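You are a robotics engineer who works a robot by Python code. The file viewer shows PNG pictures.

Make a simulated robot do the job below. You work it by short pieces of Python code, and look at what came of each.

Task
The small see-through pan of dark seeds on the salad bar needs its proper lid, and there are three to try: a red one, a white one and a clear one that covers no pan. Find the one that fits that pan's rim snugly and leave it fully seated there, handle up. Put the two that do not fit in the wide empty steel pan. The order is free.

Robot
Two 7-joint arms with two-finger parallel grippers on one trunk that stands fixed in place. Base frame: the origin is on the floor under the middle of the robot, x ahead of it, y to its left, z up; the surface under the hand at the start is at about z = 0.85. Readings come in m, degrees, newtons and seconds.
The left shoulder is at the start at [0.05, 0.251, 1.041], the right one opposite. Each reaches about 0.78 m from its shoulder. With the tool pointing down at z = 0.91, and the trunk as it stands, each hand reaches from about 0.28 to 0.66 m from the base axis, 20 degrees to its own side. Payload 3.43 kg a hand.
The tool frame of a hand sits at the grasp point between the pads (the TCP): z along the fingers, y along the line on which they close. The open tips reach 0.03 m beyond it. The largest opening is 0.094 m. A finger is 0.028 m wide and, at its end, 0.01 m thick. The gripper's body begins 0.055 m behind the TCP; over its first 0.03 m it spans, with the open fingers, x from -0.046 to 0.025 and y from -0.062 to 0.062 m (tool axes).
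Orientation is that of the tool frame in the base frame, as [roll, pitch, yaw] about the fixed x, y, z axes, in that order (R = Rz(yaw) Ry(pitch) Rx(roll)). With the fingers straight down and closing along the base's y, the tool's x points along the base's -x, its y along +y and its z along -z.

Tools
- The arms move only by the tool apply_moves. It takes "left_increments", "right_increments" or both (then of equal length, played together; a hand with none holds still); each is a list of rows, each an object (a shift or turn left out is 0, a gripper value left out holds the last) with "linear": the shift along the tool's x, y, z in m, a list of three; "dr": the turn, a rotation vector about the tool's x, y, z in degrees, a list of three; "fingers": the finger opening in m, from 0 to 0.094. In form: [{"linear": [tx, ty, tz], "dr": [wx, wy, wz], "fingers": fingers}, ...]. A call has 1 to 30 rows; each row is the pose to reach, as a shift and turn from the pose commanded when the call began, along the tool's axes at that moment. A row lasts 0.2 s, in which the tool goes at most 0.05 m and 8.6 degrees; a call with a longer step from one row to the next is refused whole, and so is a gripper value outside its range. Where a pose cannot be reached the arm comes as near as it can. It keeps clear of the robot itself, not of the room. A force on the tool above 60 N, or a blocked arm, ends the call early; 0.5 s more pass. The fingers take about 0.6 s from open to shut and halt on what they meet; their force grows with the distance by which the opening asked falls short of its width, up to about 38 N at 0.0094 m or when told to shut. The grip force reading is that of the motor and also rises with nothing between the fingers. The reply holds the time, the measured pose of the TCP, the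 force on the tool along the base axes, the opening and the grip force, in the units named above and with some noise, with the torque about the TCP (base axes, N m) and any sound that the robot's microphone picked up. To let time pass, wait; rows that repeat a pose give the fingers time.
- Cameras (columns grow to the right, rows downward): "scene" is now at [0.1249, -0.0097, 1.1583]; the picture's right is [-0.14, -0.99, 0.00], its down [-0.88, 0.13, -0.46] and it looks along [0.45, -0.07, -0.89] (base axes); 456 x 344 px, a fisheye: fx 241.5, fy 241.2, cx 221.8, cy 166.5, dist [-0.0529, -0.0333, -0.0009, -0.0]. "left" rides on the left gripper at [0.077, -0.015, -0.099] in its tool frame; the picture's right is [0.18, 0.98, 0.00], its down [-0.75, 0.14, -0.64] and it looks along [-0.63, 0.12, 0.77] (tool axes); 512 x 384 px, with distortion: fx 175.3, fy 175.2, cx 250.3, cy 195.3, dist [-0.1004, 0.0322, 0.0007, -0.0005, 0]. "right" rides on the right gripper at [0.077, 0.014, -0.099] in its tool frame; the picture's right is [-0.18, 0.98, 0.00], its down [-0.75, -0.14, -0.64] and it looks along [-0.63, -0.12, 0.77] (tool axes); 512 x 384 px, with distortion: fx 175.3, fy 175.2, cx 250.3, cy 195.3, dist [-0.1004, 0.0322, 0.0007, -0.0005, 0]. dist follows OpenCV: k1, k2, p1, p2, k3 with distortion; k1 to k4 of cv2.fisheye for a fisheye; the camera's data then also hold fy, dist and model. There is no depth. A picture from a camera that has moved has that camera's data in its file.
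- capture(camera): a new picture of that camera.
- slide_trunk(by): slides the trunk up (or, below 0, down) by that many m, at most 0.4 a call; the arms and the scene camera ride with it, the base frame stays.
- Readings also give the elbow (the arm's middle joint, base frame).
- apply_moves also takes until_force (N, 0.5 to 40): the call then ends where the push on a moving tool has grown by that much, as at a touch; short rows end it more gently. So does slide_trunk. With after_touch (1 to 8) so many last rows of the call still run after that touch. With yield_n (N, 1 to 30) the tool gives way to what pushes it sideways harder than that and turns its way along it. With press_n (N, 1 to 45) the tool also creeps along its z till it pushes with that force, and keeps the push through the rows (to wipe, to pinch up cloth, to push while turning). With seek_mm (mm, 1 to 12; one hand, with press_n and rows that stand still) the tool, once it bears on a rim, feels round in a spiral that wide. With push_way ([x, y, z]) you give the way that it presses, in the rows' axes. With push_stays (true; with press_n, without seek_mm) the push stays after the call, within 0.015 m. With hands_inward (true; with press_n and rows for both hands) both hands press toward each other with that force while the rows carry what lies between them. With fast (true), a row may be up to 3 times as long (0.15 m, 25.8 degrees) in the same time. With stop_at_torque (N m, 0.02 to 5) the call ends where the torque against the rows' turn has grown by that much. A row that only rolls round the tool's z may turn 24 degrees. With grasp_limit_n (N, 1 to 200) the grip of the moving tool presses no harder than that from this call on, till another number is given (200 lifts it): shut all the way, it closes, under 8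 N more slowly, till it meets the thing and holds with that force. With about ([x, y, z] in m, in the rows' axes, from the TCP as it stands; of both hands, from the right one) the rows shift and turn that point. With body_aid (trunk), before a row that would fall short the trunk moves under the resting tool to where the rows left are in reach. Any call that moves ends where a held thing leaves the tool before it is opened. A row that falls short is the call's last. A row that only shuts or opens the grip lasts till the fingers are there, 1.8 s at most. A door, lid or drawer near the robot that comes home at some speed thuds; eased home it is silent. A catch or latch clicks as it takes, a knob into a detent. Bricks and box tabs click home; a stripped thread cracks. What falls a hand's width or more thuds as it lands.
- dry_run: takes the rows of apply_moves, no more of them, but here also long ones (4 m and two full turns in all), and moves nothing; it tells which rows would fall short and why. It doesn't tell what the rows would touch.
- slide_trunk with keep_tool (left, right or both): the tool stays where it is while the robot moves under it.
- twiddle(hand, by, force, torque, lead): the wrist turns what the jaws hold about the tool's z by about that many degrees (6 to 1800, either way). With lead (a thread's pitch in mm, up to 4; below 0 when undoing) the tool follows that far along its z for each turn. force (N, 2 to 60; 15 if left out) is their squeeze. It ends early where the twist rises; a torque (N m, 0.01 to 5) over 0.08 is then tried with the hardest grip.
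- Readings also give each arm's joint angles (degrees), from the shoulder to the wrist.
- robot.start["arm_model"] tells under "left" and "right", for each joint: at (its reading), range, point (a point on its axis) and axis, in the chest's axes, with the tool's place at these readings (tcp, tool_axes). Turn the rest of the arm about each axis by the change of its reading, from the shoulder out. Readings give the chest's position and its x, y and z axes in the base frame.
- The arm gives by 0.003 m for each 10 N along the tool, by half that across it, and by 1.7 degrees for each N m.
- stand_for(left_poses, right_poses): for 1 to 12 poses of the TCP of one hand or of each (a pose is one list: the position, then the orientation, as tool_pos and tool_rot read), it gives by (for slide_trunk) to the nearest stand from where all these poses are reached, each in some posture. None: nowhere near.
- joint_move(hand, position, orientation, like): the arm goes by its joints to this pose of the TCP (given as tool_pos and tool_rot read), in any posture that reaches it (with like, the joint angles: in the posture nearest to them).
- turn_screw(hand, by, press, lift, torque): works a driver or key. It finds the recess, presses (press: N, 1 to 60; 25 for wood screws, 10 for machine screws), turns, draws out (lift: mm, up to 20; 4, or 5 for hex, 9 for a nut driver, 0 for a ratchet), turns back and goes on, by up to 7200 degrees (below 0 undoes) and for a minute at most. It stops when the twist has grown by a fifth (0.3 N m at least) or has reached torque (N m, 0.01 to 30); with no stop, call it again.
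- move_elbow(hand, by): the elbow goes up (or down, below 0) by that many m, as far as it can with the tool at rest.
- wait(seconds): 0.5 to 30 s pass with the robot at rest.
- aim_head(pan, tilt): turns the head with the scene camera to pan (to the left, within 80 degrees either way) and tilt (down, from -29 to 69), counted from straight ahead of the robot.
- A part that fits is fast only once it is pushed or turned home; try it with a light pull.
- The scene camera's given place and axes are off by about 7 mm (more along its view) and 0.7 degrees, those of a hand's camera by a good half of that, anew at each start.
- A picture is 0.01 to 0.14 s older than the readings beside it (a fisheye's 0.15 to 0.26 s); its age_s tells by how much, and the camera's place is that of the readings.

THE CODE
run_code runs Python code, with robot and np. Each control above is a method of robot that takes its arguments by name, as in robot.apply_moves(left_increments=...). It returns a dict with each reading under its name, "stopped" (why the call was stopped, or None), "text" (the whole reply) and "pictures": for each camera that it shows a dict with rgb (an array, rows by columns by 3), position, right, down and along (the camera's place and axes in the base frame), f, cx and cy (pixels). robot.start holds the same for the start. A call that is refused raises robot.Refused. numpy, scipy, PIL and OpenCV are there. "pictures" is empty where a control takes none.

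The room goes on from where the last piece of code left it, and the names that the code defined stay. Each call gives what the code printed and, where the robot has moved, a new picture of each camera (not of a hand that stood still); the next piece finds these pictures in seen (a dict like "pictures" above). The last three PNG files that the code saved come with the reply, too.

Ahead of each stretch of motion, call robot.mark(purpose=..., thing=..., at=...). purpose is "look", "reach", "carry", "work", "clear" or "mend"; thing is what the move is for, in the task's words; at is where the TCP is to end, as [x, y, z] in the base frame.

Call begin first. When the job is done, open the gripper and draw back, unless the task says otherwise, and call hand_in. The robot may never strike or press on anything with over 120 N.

Request:
begin()

```text
The code runs in /workdir/runs/start0.
t: 0.0
left_tool_pos: [0.3898, 0.1061, 1.1821]
left_tool_rot: [-179.9, 0.0, -180.0]
left_force: [-0.2, -0.6, 0.5]
left_moment: [0.0, -0.01, 0.04]
left_grip_width: 0.0938
left_grasp_force: 0.2
left_joint angles: [132.7, 18.6, -87.7, 72.7, -53.3, 115.2, -116.4]
left_elbow: [0.2627, 0.3269, 1.2402]
right_tool_pos: [0.3973, -0.2982, 1.0905]
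right_tool_rot: [180.0, 0.0, 180.0]
right_force: [-0.3, 0.2, 0.6]
right_moment: [0.0, 0.03, -0.02]
right_grip_width: 0.0942
right_grasp_force: 0.0
right_joint angles: [124.2, 53.0, -89.4, 95.1, -65.3, 115.2, -132.2]
right_elbow: [0.212, -0.4777, 1.1526]
trunk travel left (down, up): [-0.257, 0.175]
chest position: [0.0005, -0.0, 1.0406]
chest axes: [[1.0, -0.0002, 0.0], [0.0002, 1.0, 0.0], [0.0, 0.0, 1.0]]
head pan, tilt: [-8.3, 62.7]
at 0 s; pictures: scene, right, left
```

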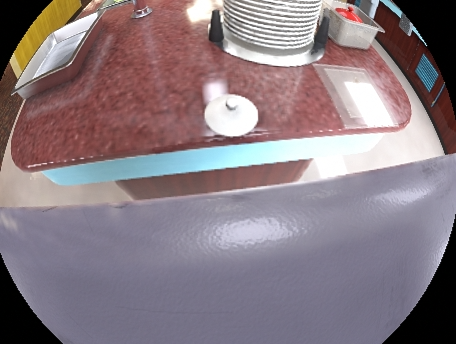

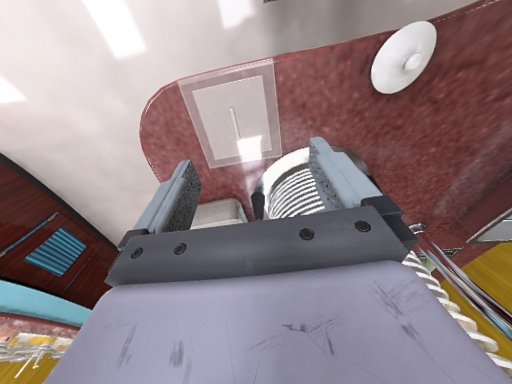

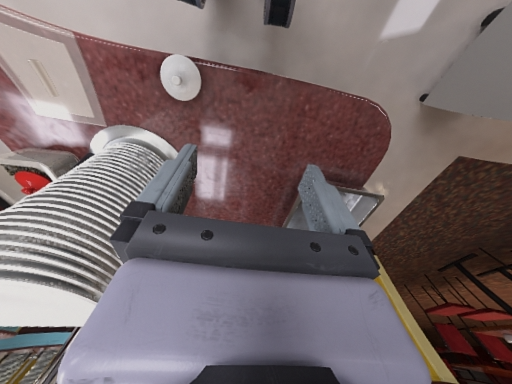

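```python
import cv2
from PIL import Image
from scipy.spatial.transform import Rotation as Rot
print(robot.start.keys())
p=robot.start['pictures']['scene']
print({k:v for k,v in p.items() if k!='rgb'})
print(robot.start['arm_model'])
def save(p,name,box=None,s=3):
    im=Image.fromarray(np.asarray(p['rgb']).astype(np.uint8))
    if box: im=im.crop(box)
    im=im.resize((int(im.width*s),int(im.height*s)),Image.BICUBIC); im.save(name)
P0=robot.start['pictures']
robot.mark(purpose='look',thing='the salad bar and the lids',at=[0.3973,-0.2982,1.0905])
r=robot.aim_head(pan=-25,tilt=32)
print(r['text'])
r=robot.capture(camera='scene')
S1=r['pictures']['scene']
save(S1,'a.png')
```

```text
dict_keys(['stopped', 'text', 't', 'left_tool_pos', 'left_tool_rot', 'left_force', 'left_moment', 'left_grip_width', 'left_grasp_force', 'left_joint angles', 'left_elbow', 'right_tool_pos', 'right_tool_rot', 'right_force', 'right_moment', 'right_grip_width', 'right_grasp_force', 'right_joint angles', 'right_elbow', 'trunk travel left (down, up)', 'chest position', 'chest axes', 'head pan, tilt', 'pictures', 'arm_model'])
{'position': array([ 0.1249, -0.0097,  1.1583]), 'right': array([-0.1438, -0.9896,  0.    ]), 'down': array([-0.8795,  0.1278, -0.4584]), 'along': array([ 0.4537, -0.0659, -0.8887]), 'f': 241.5, 'cx': 221.8, 'cy': 166.5, 'fy': 241.2, 'dist': array([-0.0529, -0.0333, -0.0009, -0.    ]), 'model': 'fisheye', 'age_s': 0.203}
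{'left': {'at': [132.73, 18.58, -87.66, 72.72, -53.26, 115.16, -116.45], 'range': [[-66.0, 170.0], [-23.0, 147.0], [-147.0, 147.0], [2.0, 144.0], [-164.0, 164.0], [-115.0, 115.0], [-172.0, 172.0]], 'point': [[0.05, 0.1867, 0.0], [0.05, 0.2511, 0.0], [0.1122, 0.2796, 0.0574], [0.2613, 0.327, 0.1963], [0.3106, 0.2641, 0.2464], [0.3896, 0.1056, 0.3299], [0.3897, 0.1055, 0.2749]], 'axis': [[0.0, -1.0, 0.0], [-0.6786, 0.0, 0.7345], [-0.6962, -0.3187, -0.6432], [0.6876, -0.0388, -0.7251], [-0.4036, 0.8097, -0.4261], [0.895, 0.4461, -0.0001], [-0.0003, 0.0009, 1.0]], 'slides': [False, False, False, False, False, False, False], 'tcp': [0.3897, 0.1054, 0.1399], 'tool_axes': [[-1.0, -0.0008, -0.0003], [-0.0008, 1.0, -0.0009], [0.0003, -0.0009, -1.0]]}, 'right': {'at': [124.16, 52.97, -89.38, 95.13, -65.35, 115.16, -132.16], 'range': [[-66.0, 170.0], [-23.0, 147.0], [-147.0, 147.0], [2.0, 144.0], [-164.0, 164.0], [-115.0, 115.0], [-172.0, 172.0]], 'point': [[0.05, -0.1867, 0.0], [0.05, -0.2511, 0.0], [0.0945, -0.3224, 0.0302], [0.2114, -0.4767, 0.1098], [0.2784, -0.4297, 0.1565], [0.3974, -0.2982, 0.2398], [0.3974, -0.2982, 0.1848]], 'axis': [[0.0, -1.0, 0.0], [0.5616, 0.0, -0.8274], [0.4983, -0.7984, 0.3382], [-0.5686, -0.0065, 0.8226], [0.6074, 0.6711, 0.4251], [-0.7414, 0.6711, -0.0001], [0.0001, -0.0001, -1.0]], 'slides': [False, False, False, False, False, False, False], 'tcp': [0.3974, -0.2983, 0.0498], 'tool_axes': [[-1.0, -0.0001, -0.0001], [-0.0001, 1.0, -0.0001], [0.0001, -0.0001, -1.0]]}}
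t: 1.4
left_tool_pos: [0.3898, 0.1062, 1.1821]
left_tool_rot: [-179.9, 0.0, -180.0]
left_force: [0.5, 0.3, 0.1]
left_moment: [0.03, 0.01, 0.01]
left_grip_width: 0.0938
left_grasp_force: 0.0
left_joint angles: [132.7, 18.6, -87.7, 72.7, -53.3, 115.2, -116.4]
left_elbow: [0.2627, 0.3269, 1.2402]
right_tool_pos: [0.3974, -0.2981, 1.0905]
right_tool_rot: [180.0, 0.0, 180.0]
right_force: [-0.4, 0.4, -0.5]
right_moment: [-0.01, 0.0, 0.0]
right_grip_width: 0.0942
right_grasp_force: 0.1
right_joint angles: [124.2, 53.0, -89.4, 95.1, -65.3, 115.2, -132.2]
right_elbow: [0.212, -0.4777, 1.1526]
trunk travel left (down, up): [-0.257, 0.175]
chest position: [0.0005, -0.0, 1.0406]
chest axes: [[1.0, 0.0, 0.0], [0.0, 1.0, 0.0], [0.0, 0.0, 1.0]]
head pan, tilt: [-24.9, 32.1]
at 1 s; pictures: scene, a.png
```

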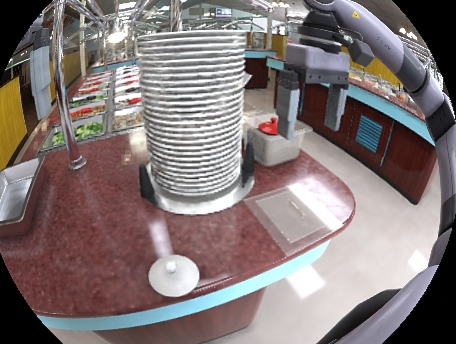

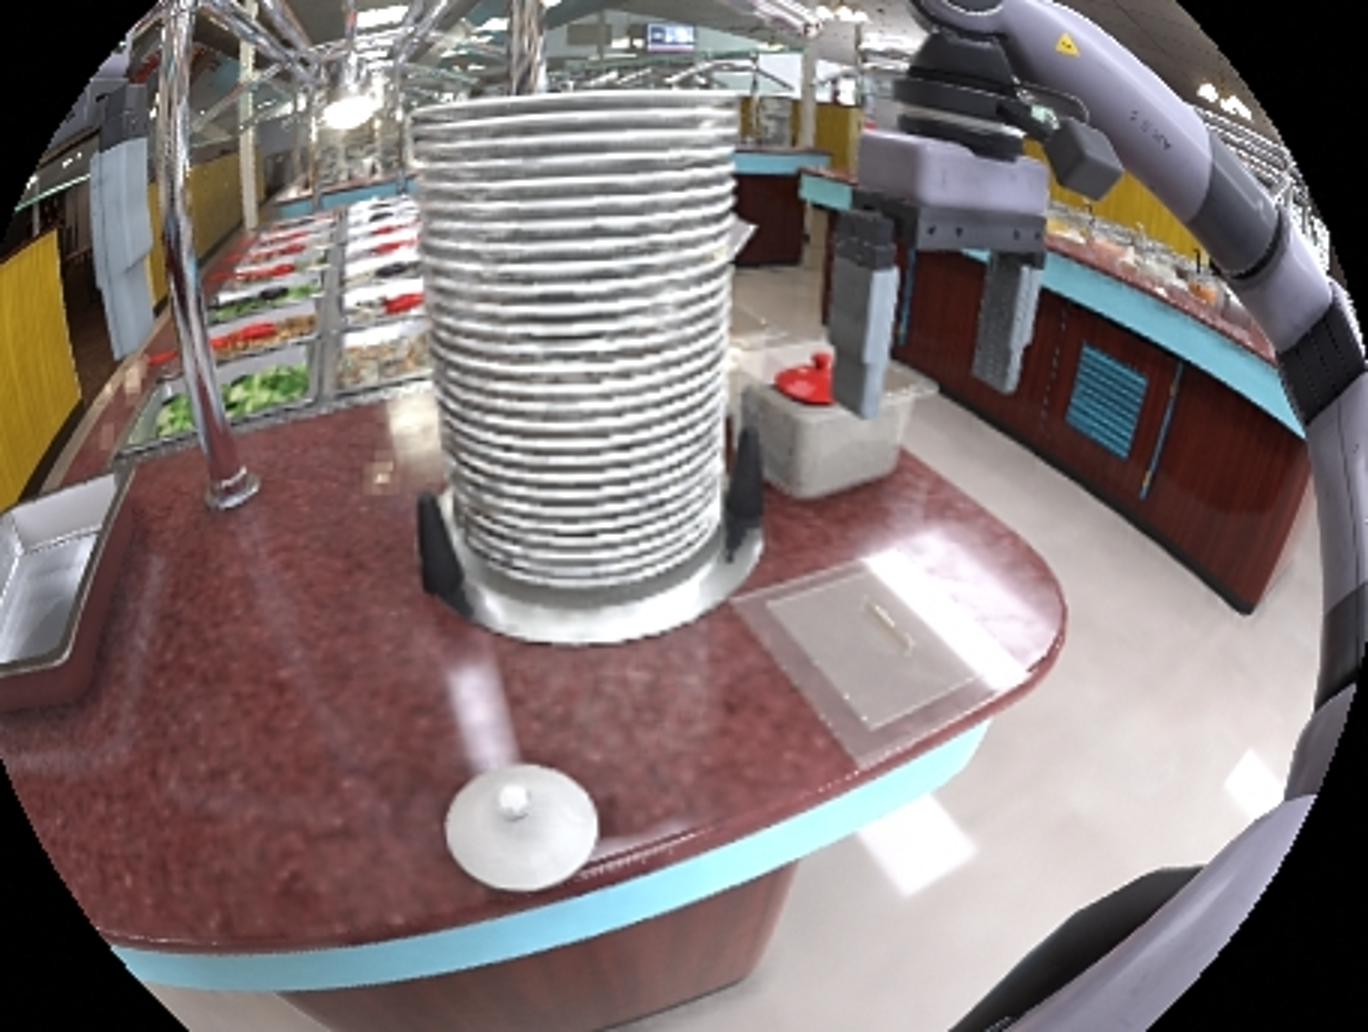

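```python
def ray(p,uv):
    uv=np.array(uv,float).reshape(-1,1,2)
    K=np.array([[p['f'],0,p['cx']],[0,p.get('fy',p['f']),p['cy']],[0,0,1]])
    d=np.array(p['dist'],float)
    if p.get('model')=='fisheye':
        n=cv2.fisheye.undistortPoints(uv,K,d.reshape(4,1)).reshape(-1,2)
    else:
        n=cv2.undistortPointsIter(uv,K,d,None,None,(cv2.TERM_CRITERIA_COUNT|cv2.TERM_CRITERIA_EPS,200,1e-9)).reshape(-1,2)
    v=n[:,:1]*np.array(p['right'])+n[:,1:]*np.array(p['down'])+np.array(p['along'])
    return v/np.linalg.norm(v,axis=1,keepdims=True)
def onz(p,uv,z):
    v=ray(p,uv); o=np.array(p['position'])
    return o+v*((z-o[2])/v[:,2:3])
def proj(p,X):
    X=np.array(X,float).reshape(-1,3)-np.array(p['position'])
    c=np.stack([X@np.array(p['right']),X@np.array(p['down']),X@np.array(p['along'])],1)
    d=np.array(p['dist'],float); fy=p.get('fy',p['f'])
    if p.get('model')=='fisheye':
        r=np.hypot(c[:,0],c[:,1]); th=np.arctan2(r,c[:,2])
        td=th*(1+d[0]*th**2+d[1]*th**4+d[2]*th**6+d[3]*th**8)
        return np.stack([p['f']*td*c[:,0]/r+p['cx'],fy*td*c[:,1]/r+p['cy']],1)
    K=np.array([[p['f'],0,p['cx']],[0,fy,p['cy']],[0,0,1]])
    return cv2.projectPoints(c,np.zeros(3),np.zeros(3),K,d)[0].reshape(-1,2)
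def tri(obs):
    A=np.zeros((3,3));b=np.zeros(3)
    for p,uv in obs:
        v=ray(p,uv)[0];o=np.array(p['position']);M=np.eye(3)-np.outer(v,v);A+=M;b+=M@o
    X=np.linalg.solve(A,b)
    return X,[np.round(proj(p,X)[0]-np.array(uv),1) for p,uv in obs]
from PIL import ImageDraw
def zoom(p,name,box,s=8,pts=None,lines=None,grid=10):
    im=Image.fromarray(np.asarray(p['rgb']).astype(np.uint8)).crop(box)
    im=im.resize((im.width*s,im.height*s),Image.BICUBIC); d=ImageDraw.Draw(im)
    f=lambda uv:((uv[0]-box[0]+.5)*s,(uv[1]-box[1]+.5)*s)
    for u in range((box[0]//grid+1)*grid,box[2],grid):
        x=f((u,0))[0]; d.line([(x,0),(x,8)],fill='yellow'); d.text((x+2,8),str(u),fill='yellow')
    for v in range((box[1]//grid+1)*grid,box[3],grid):
        y=f((0,v))[1]; d.line([(0,y),(8,y)],fill='yellow'); d.text((10,y-5),str(v),fill='yellow')
    if pts is not None:
        for uv in proj(p,pts):
            x,y=f(uv); d.ellipse([x-2,y-2,x+2,y+2],fill='lime')
    if lines is not None:
        for L in lines:
            d.line([f(uv) for uv in proj(p,L)],fill='lime')
    im.save(name)
np.set_printoptions(precision=4,suppress=True)
zoom(S1,'a.png',(225,95,365,265),7)
zoom(P0['scene'],'b.png',(300,0,420,140),8)
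zoom(P0['left'],'c.png',(0,0,220,220),5)
print({k:v for k,v in S1.items() if k!='rgb'})
```

```text
{'position': array([ 0.1459, -0.0407,  1.2031]), 'right': array([-0.4215, -0.9068,  0.    ]), 'down': array([-0.4818,  0.2239, -0.8472]), 'along': array([ 0.7683, -0.357 , -0.5313]), 'f': 241.5, 'cx': 221.8, 'cy': 166.5, 'fy': 241.2, 'dist': array([-0.0529, -0.0333, -0.0009, -0.    ]), 'model': 'fisheye', 'age_s': 0.224}
at 1 s; pictures: a.png, b.png, c.png
```

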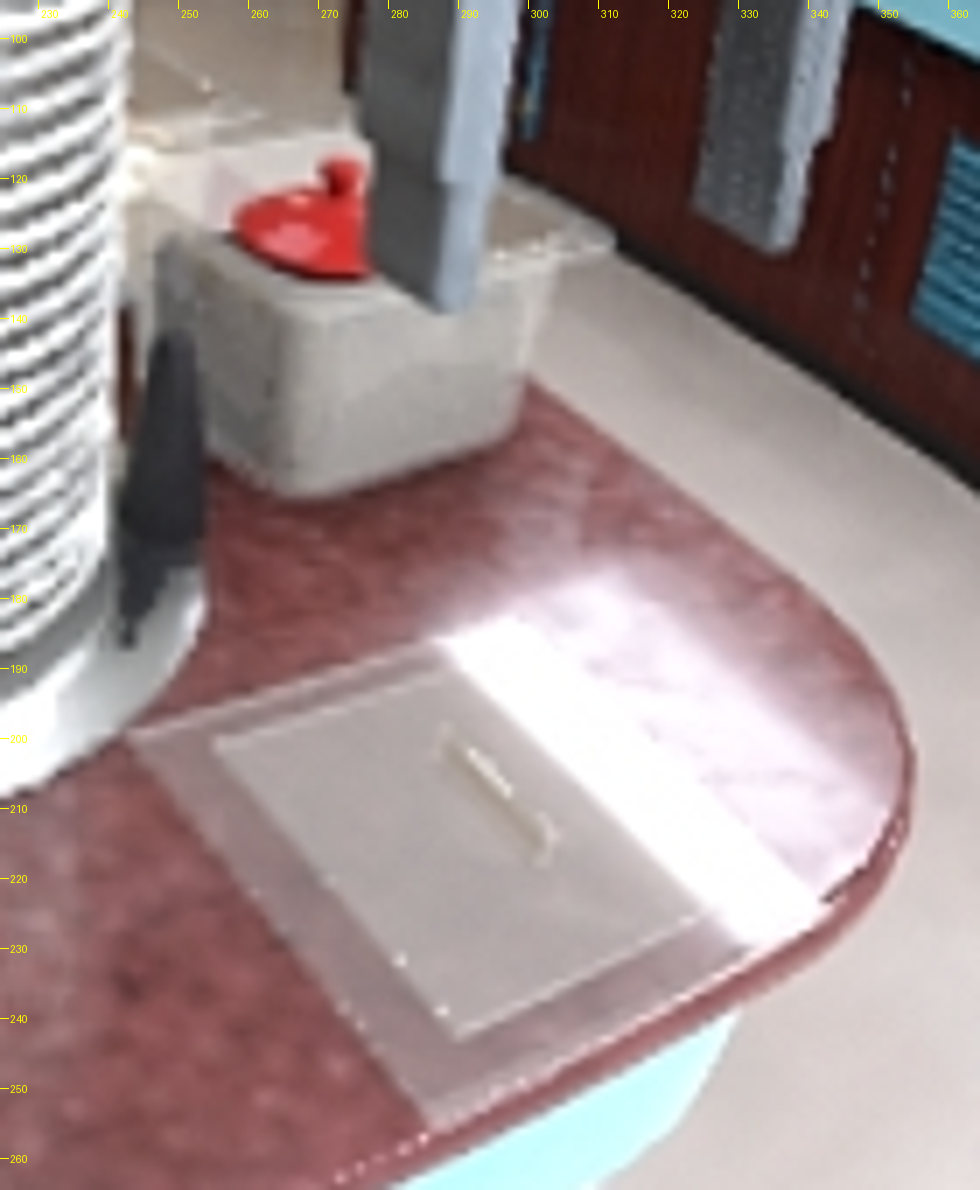

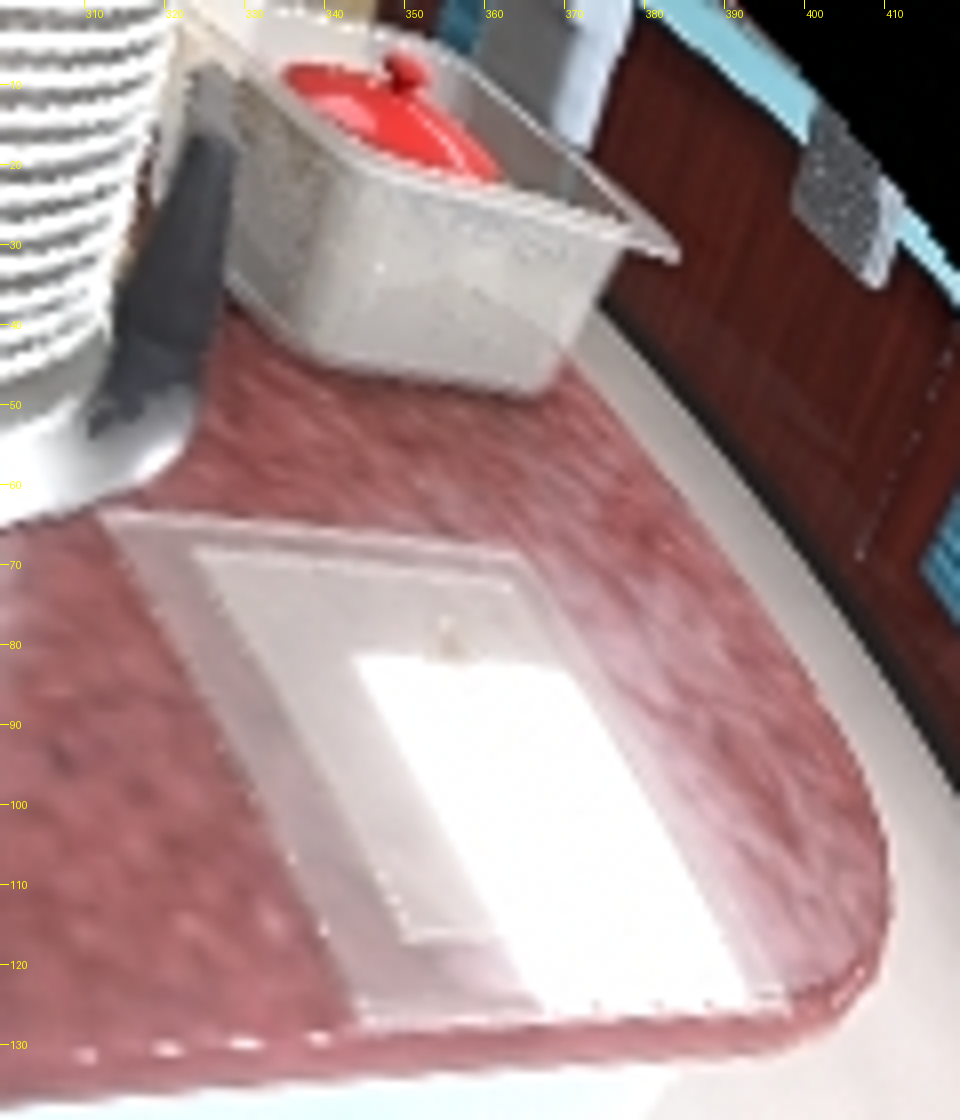

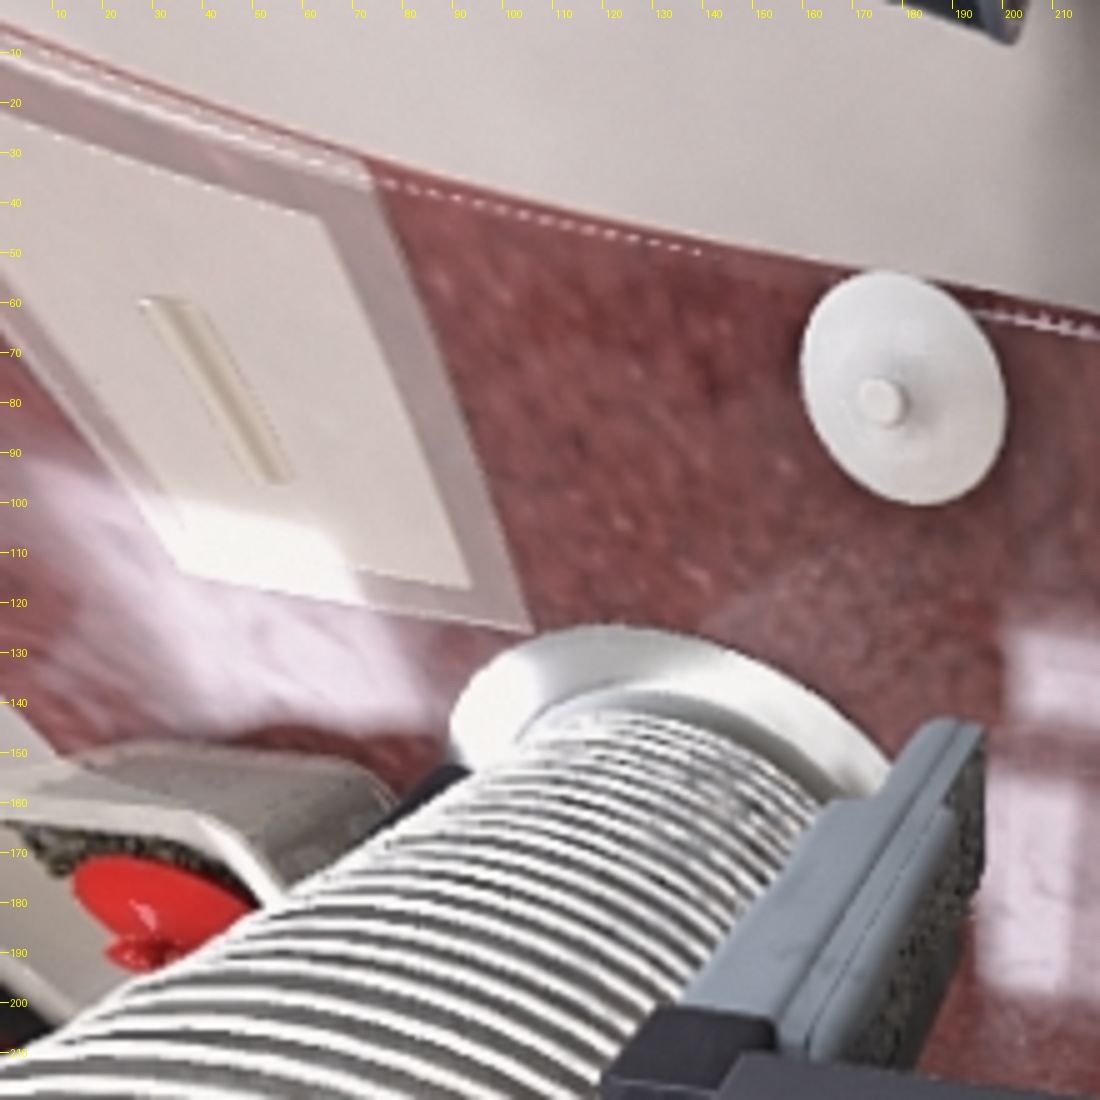

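```python
L0,R0,S0=P0['left'],P0['right'],P0['scene']
print('red knob',tri([(S1,(273,118.5)),(S0,(350.5,8)),(L0,(26,190.5))]))
print('white knob',tri([(S1,(171,266)),(S0,(231.5,101)),(L0,(175.5,80)),(R0,(414,62))]))
print('clear corner far-left',tri([(S1,(243,199.5)),(S0,(312,63.5)),(L0,(106,126)),(R0,(282,156))]))
print('clear corner near-left',tri([(S1,(287,256)),(S0,(344.5,127.5)),(L0,(73,31)),(R0,(273,58))]))
print('inner far-left',tri([(S1,(255,200.5)),(S0,(323,68)),(L0,(94,117))]))
print('pan bottom', onz(S1,[(267,165.5),(297,156.5),(254,160)],0.85))
print('steel',onz(S0,[(12,93),(72,64),(103,12),(55,30)],0.91))
print('plates base',onz(S1,[(160,211),(195,214),(225,210),(253,180),(146,165)],0.85))
zoom(R0,'a.png',(160,40,300,240),6)
zoom(R0,'b.png',(360,10,450,110),8)
zoom(S0,'c.png',(0,0,160,120),7)
```

```text
red knob (array([ 0.685 , -0.4574,  0.951 ]), [array([-0.6,  1.3]), array([-2.8,  0.8]), array([-10.5,   1.3])])
white knob (array([ 0.3708, -0.0543,  0.8872]), [array([-1.8, -0. ]), array([-3.9,  1.1]), array([-4. , -2.7]), array([-3. ,  3.3])])
clear corner far-left (array([ 0.5049, -0.2545,  0.8531]), [array([-2.3,  0.6]), array([-4.3, -0.2]), array([-5.5, -2.2]), array([-2.1,  0.4])])
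clear corner near-left (array([ 0.33  , -0.2529,  0.8488]), [array([-2.5, -0. ]), array([-4.4,  0.1]), array([-9.5, -7.1]), array([-2.5,  0.4])])
inner far-left (array([ 0.4965, -0.2862,  0.8437]), [array([-0.7,  1. ]), array([-2.8,  1.2]), array([-5.2,  0.2])])
pan bottom [[ 0.6078 -0.3953  0.85  ]
 [ 0.6116 -0.5121  0.85  ]
 [ 0.6494 -0.3775  0.85  ]]
steel [[0.5613 0.5124 0.91  ]
 [0.5489 0.26   0.91  ]
 [0.844  0.2614 0.91  ]
 [0.8905 0.4903 0.91  ]]
plates base [[ 0.5469 -0.0776  0.85  ]
 [ 0.5079 -0.1461  0.85  ]
 [ 0.4931 -0.2097  0.85  ]
 [ 0.5643 -0.3227  0.85  ]
 [ 0.7564 -0.0826  0.85  ]]
at 1 s; pictures: a.png, b.png, c.png
```

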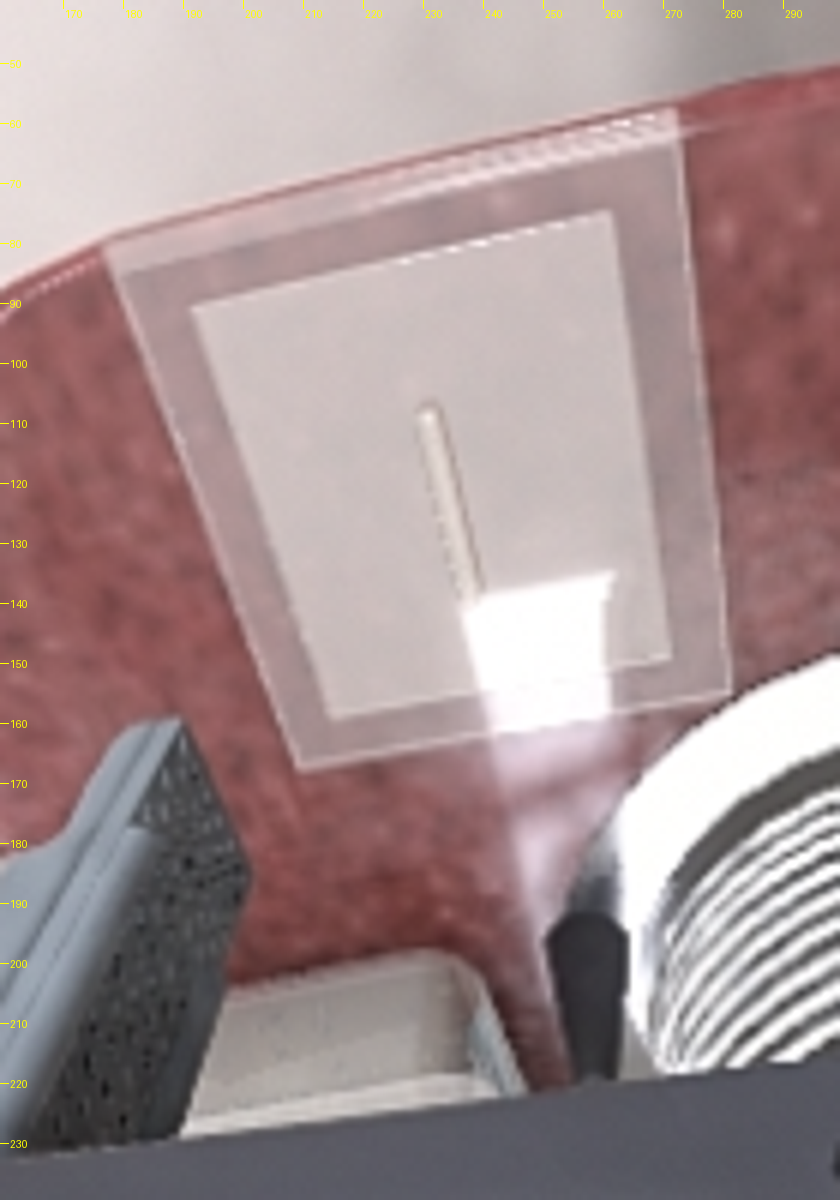

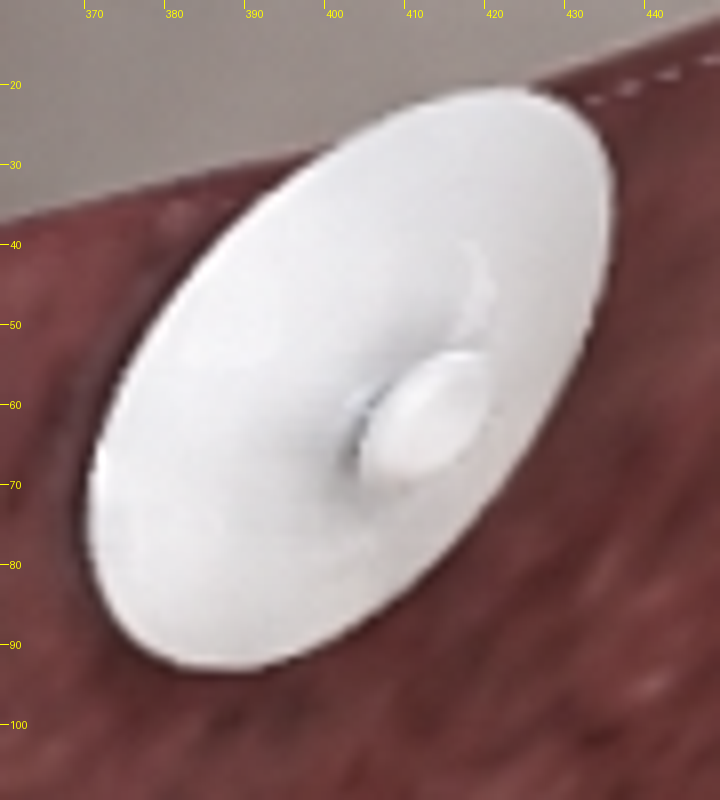

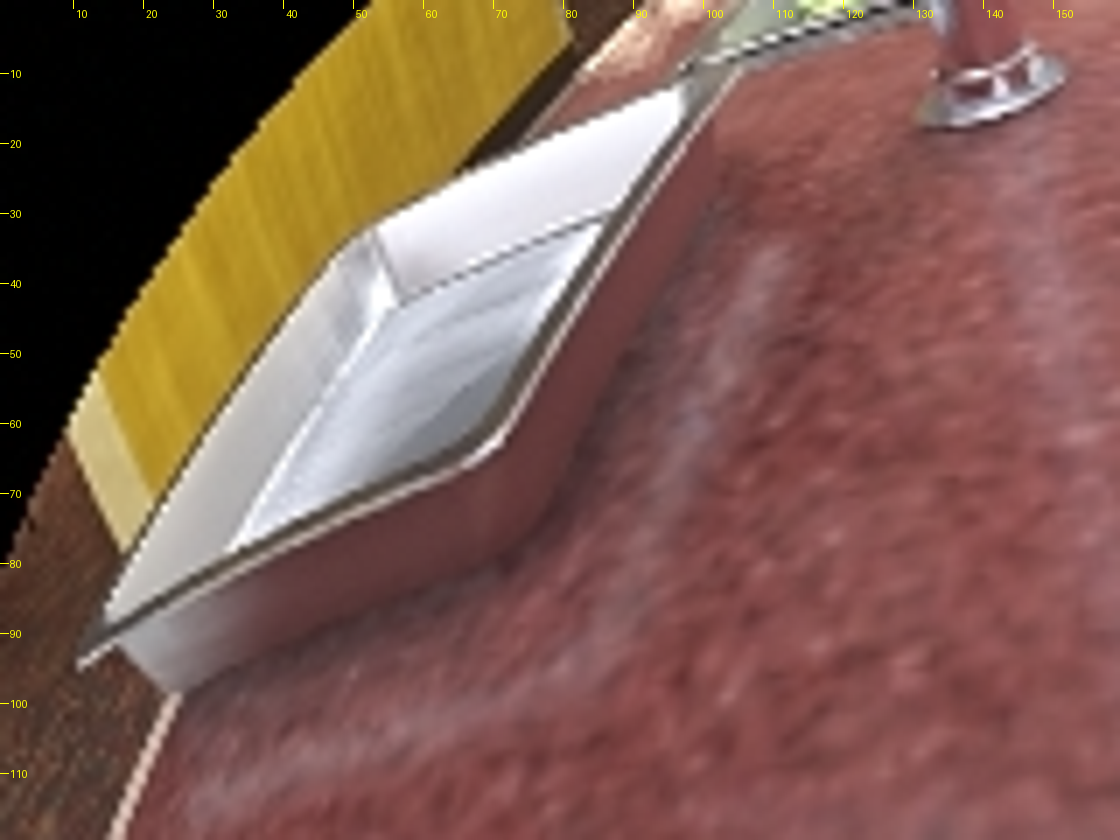

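```python
robot.mark(purpose='look',thing='the wide empty steel pan',at=[0.3898,0.1061,1.1821])
r=robot.aim_head(pan=18,tilt=36)
S2=robot.capture(camera='scene')['pictures']['scene']
save(S2,'a.png')
zoom(S2,'b.png',(90,90,230,210),8)
print({k:v for k,v in S2.items() if k!='rgb'})
```

```text
{'position': array([0.1478, 0.0291, 1.1965]), 'right': array([ 0.3099, -0.9508,  0.    ]), 'down': array([-0.5598, -0.1825, -0.8083]), 'along': array([ 0.7685,  0.2505, -0.5888]), 'f': 241.5, 'cx': 221.8, 'cy': 166.5, 'fy': 241.2, 'dist': array([-0.0529, -0.0333, -0.0009, -0.    ]), 'model': 'fisheye', 'age_s': 0.217}
at 3 s; pictures: scene, a.png, b.png
```

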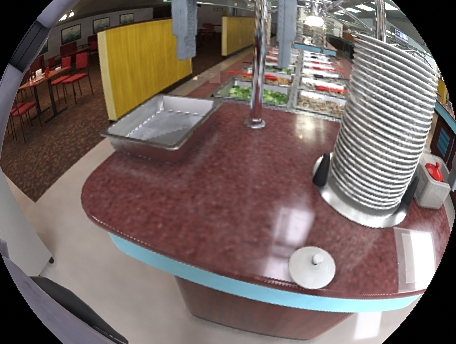

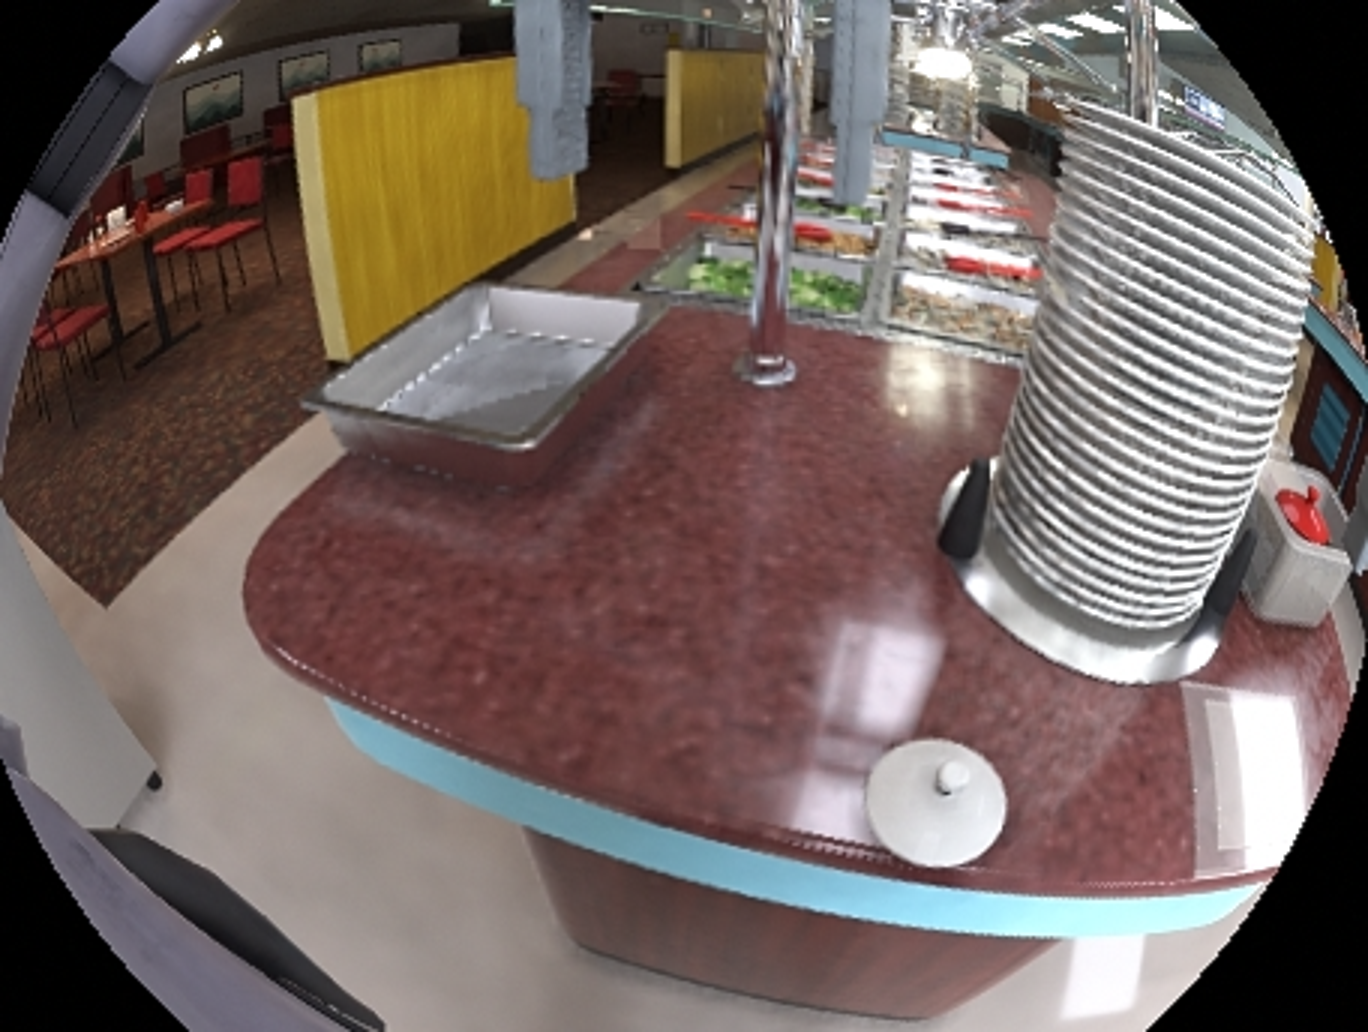

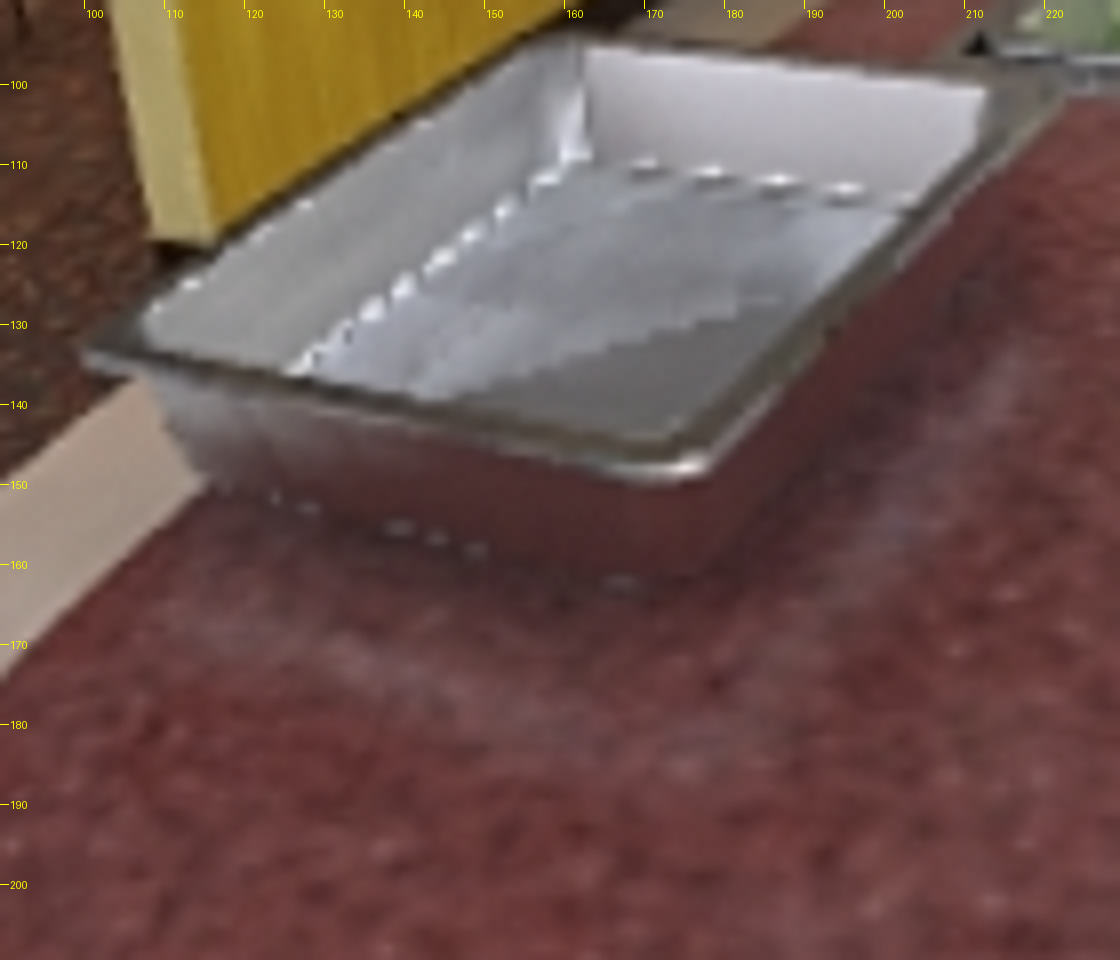

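```python
def montage(items,name):
    ims=[]
    for p,box,s in items:
        zoom(p,'_t.jpg',box,s); ims.append(Image.open('_t.jpg').copy())
    W=sum(i.width for i in ims);H=max(i.height for i in ims)
    m=Image.new('RGB',(W,H));x=0
    for i in ims: m.paste(i,(x,0));x+=i.width
    m.save(name)
montage([(S0,(200,85,265,145),8),(S1,(143,245,208,305),8),(S2,(280,238,345,298),8)],'a.png')
montage([(L0,(150,48,210,108),8),(L0,(275,175,395,245),8)],'b.png')
montage([(S2,(385,145,456,300),7),(R0,(440,200,512,260),8)],'c.png')
```

```text
at 3 s; pictures: a.png, b.png, c.png
```

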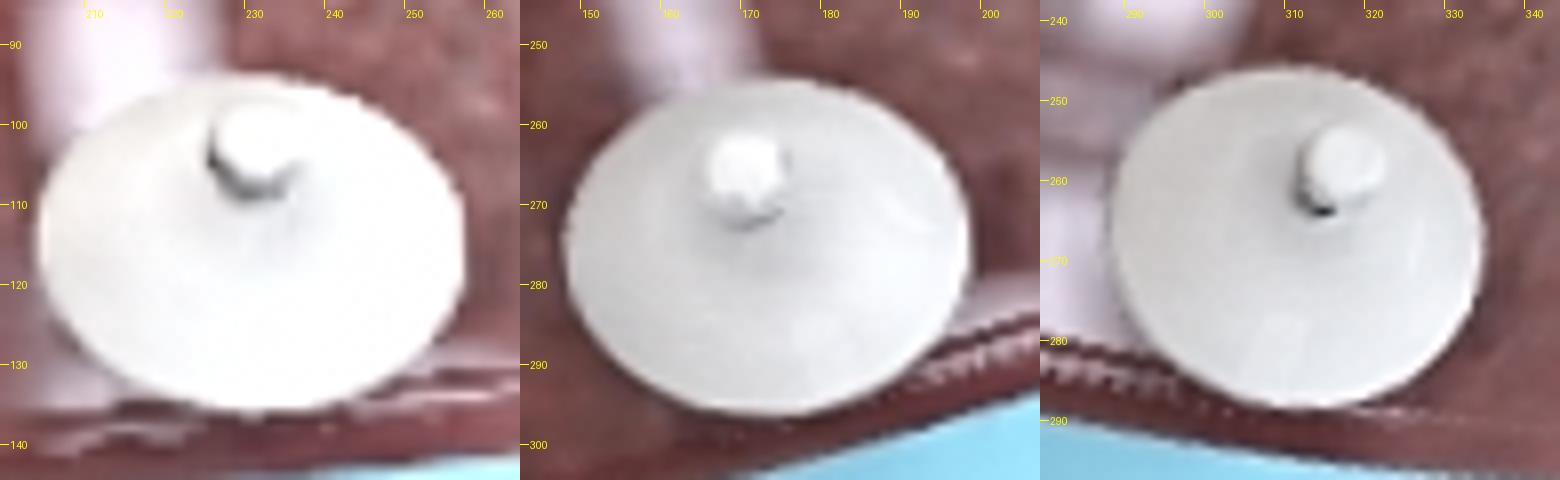

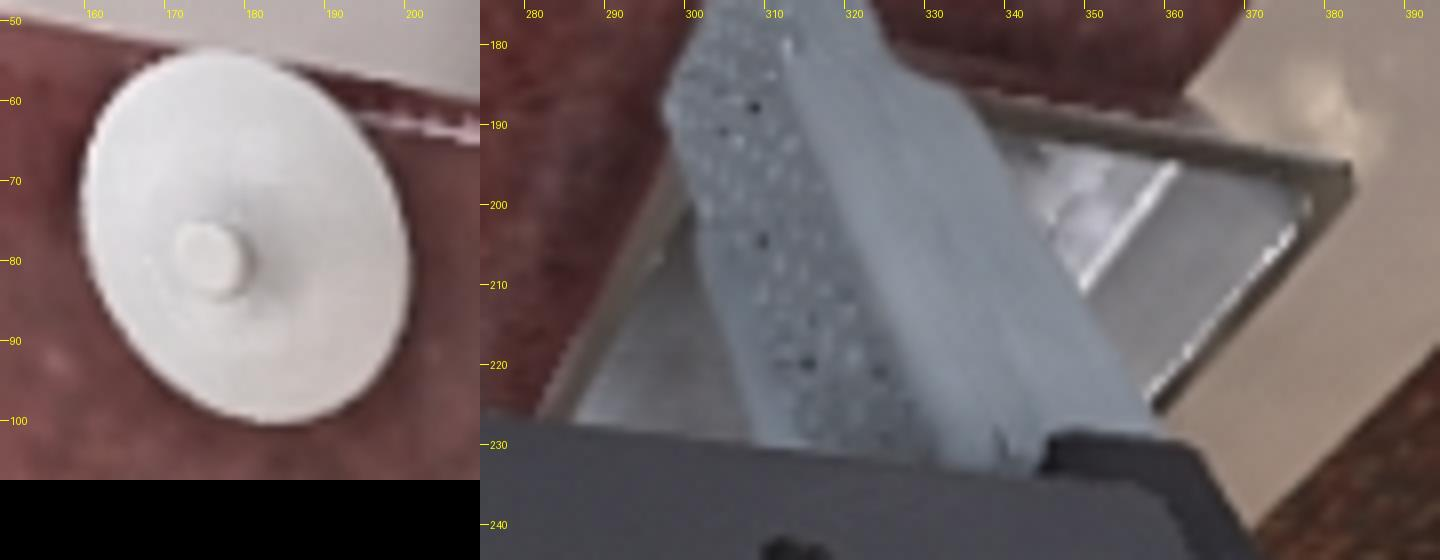

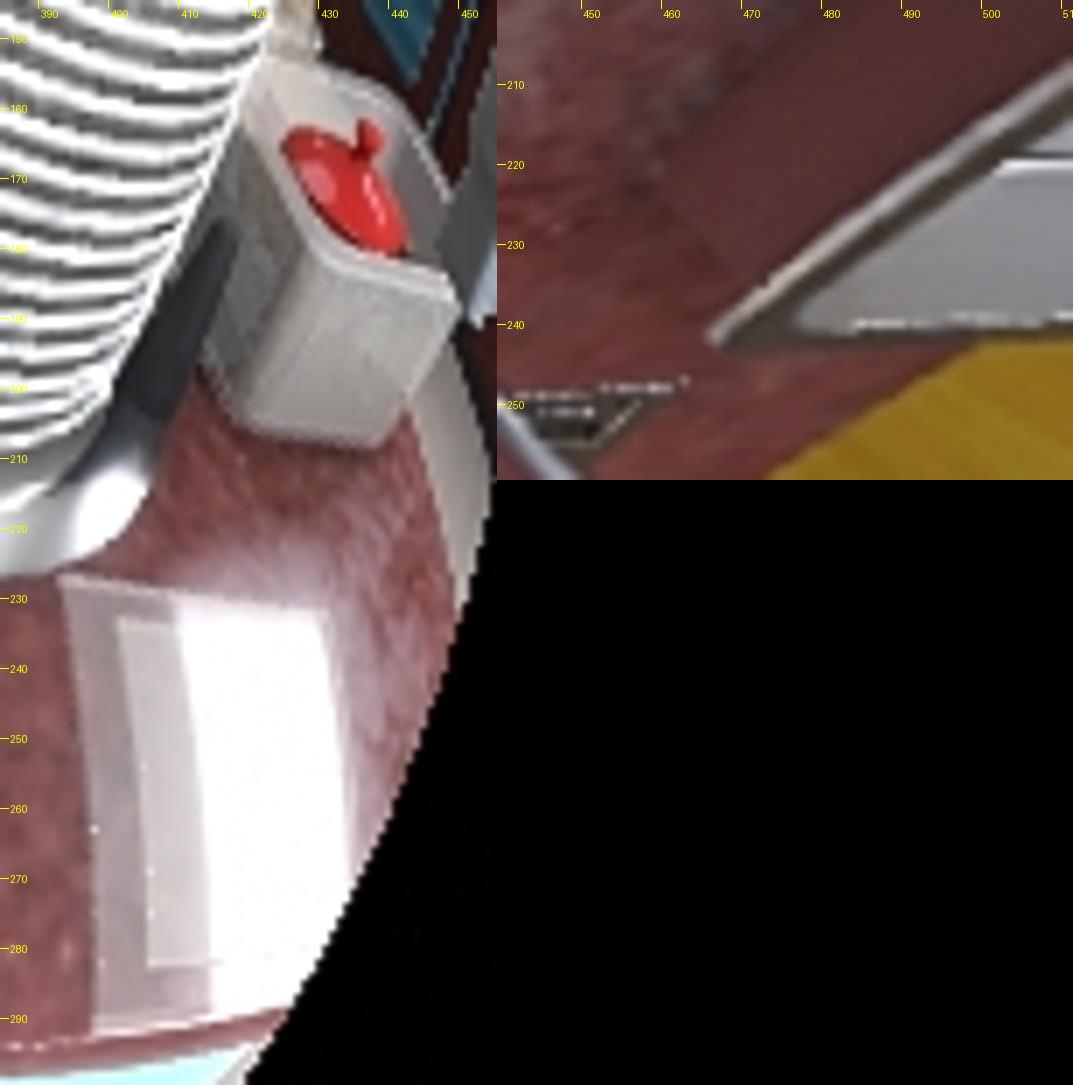

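```python
from scipy.optimize import least_squares
PIC={'S0':(S0,'scene'),'S1':(S1,'scene'),'S2':(S2,'scene'),'L0':(L0,'left'),'R0':(R0,'right')}
OBS={
'wknob':{'S0':(231.7,101.3),'S1':(170.6,265),'S2':(317.5,257.5),'L0':(175.5,79.8),'R0':(413,61)},
'rknob':{'S1':(273,118.5),'S0':(350.5,8),'S2':(437.5,163.5),'L0':(25.5,190.5)},
'cFL':{'S1':(242.7,199.5),'S0':(311.7,63.3),'L0':(106,126),'R0':(281.5,155),'S2':(392.7,226.7)},
'cNL':{'S1':(287,256),'S0':(344.5,127.5),'L0':(73,31.5),'R0':(272.3,57.3),'S2':(397.5,292.3)},
'cFR':{'S0':(364,68.5),'L0':(35,113.5),'R0':(209,168.3),'S2':(431.5,231.5)},
'cNR':{'S0':(398.5,126),'R0':(176.3,80)},
'iFL':{'S1':(255,200.5),'S0':(323,68),'L0':(94,117.3),'R0':(271.2,149.3),'S2':(401.2,233)},
'iNL':{'S1':(290,243),'S0':(350.3,117),'L0':(63,43),'R0':(261.3,74.3),'S2':(405.5,282.5)},
'stNL':{'S2':(100,133.5),'S0':(10.5,94.5),'L0':(383.5,195.5)},
'stFR':{'S2':(223,100),'S0':(106,9),'R0':(465.7,242.5)},
}
OFF={c:np.zeros(6) for c in ('scene','left','right')}
def corr(p,cam,off=None):
    o=(OFF if off is None else off)[cam]
    A=np.stack([p['right'],p['down'],p['along']],1)
    B=A@Rot.from_rotvec(np.radians(o[3:])).as_matrix()
    q=dict(p); q['position']=np.array(p['position'])+A@o[:3]; q['right'],q['down'],q['along']=B.T
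    return q
def C(n): return corr(*PIC[n])
PT={}
def ba(verbose=True):
    names=list(OBS); cams=list(OFF)
    X0=[tri([(C(k),uv) for k,uv in OBS[n].items()])[0] for n in names]
    sig={'scene':np.array([.004,.004,.007,.5,.5,.5]),'left':np.array([.0025,.0025,.004,.3,.3,.3]),'right':np.array([.0025,.0025,.004,.3,.3,.3])}
    def res(x):
        off={c:x[6*i:6*i+6] for i,c in enumerate(cams)}
        pc={k:corr(p,c,off) for k,(p,c) in PIC.items()}
        out=[off[c]/sig[c] for c in cams]
        for j,n in enumerate(names):
            for k,uv in OBS[n].items(): out.append((proj(pc[k],x[18+3*j:21+3*j])[0]-uv)/0.6)
        return np.concatenate(out)
    s=least_squares(res,np.concatenate([OFF[c] for c in cams]+X0),loss='soft_l1',f_scale=2,x_scale='jac')
    for i,c in enumerate(cams): OFF[c]=s.x[6*i:6*i+6]; print(c,OFF[c])
    for j,n in enumerate(names):
        PT[n]=s.x[18+3*j:21+3*j]
        if verbose: print(n,PT[n],{k:tuple(np.round(proj(C(k),PT[n])[0]-uv,1).tolist()) for k,uv in OBS[n].items()})
ba()
print({k:v for k,v in L0.items() if k!='rgb'})
```

```text
scene [-0.0022  0.0008  0.0018 -0.5181 -0.7578 -0.9871]
left [-0.0004 -0.0011 -0.0058  0.2657 -0.1484 -0.0799]
right [-0.0008  0.0009  0.0014  0.044  -0.052   0.1945]
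wknob [ 0.3689 -0.0519  0.8844] {'S0': (0.2, 0.2), 'S1': (0.2, 0.3), 'S2': (0.0, -0.2), 'L0': (-0.0, -0.0), 'R0': (0.3, 0.3)}
rknob [ 0.6665 -0.4295  0.9587] {'S1': (0.3, 0.5), 'S0': (-0.3, -0.3), 'S2': (-0.1, -0.1), 'L0': (-0.1, 0.1)}
cFL [ 0.5059 -0.2514  0.8485] {'S1': (0.1, 0.2), 'S0': (-0.0, 0.2), 'L0': (0.1, -0.0), 'R0': (0.1, 0.1), 'S2': (0.3, -0.3)}
cNL [ 0.3302 -0.2509  0.8475] {'S1': (-0.8, -0.3), 'S0': (-0.5, 0.0), 'L0': (-0.4, -0.1), 'R0': (-0.3, -0.0), 'S2': (-0.2, 0.3)}
cFR [ 0.5065 -0.4138  0.8493] {'S0': (1.2, 0.1), 'L0': (0.3, 0.5), 'R0': (0.3, -0.4), 'S2': (0.7, -0.0)}
cNR [ 0.3297 -0.4138  0.8473] {'S0': (-0.0, -0.0), 'R0': (-0.0, -0.0)}
iFL [ 0.4864 -0.2718  0.8529] {'S1': (0.1, 0.4), 'S0': (0.4, 0.1), 'L0': (0.1, 0.1), 'R0': (0.0, -0.0), 'S2': (-0.2, -0.6)}
iNL [ 0.3502 -0.272   0.8529] {'S1': (0.0, -0.3), 'S0': (-0.4, -0.3), 'L0': (0.3, -0.5), 'R0': (-0.3, 0.0), 'S2': (-0.0, 0.1)}
stNL [0.5408 0.5265 0.9107] {'S2': (-0.2, 0.1), 'S0': (-0.2, -0.1), 'L0': (-0.2, 0.0)}
stFR [0.862  0.2762 0.9068] {'S2': (-0.4, 0.7), 'S0': (0.0, -1.0), 'R0': (-0.0, 0.0)}
{'position': array([0.3124, 0.0908, 1.2807]), 'right': array([-0.1859,  0.9826, -0.0011]), 'down': array([0.7528, 0.1431, 0.6425]), 'along': array([ 0.6315,  0.1187, -0.7662]), 'f': 175.3, 'cx': 250.3, 'cy': 195.3, 'fy': 175.2, 'dist': array([-0.1004,  0.0322,  0.0007, -0.0005,  0.    ]), 'model': 'radial', 'age_s': 0.034}
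at 3 s; pictures: none, as the robot has not moved
```

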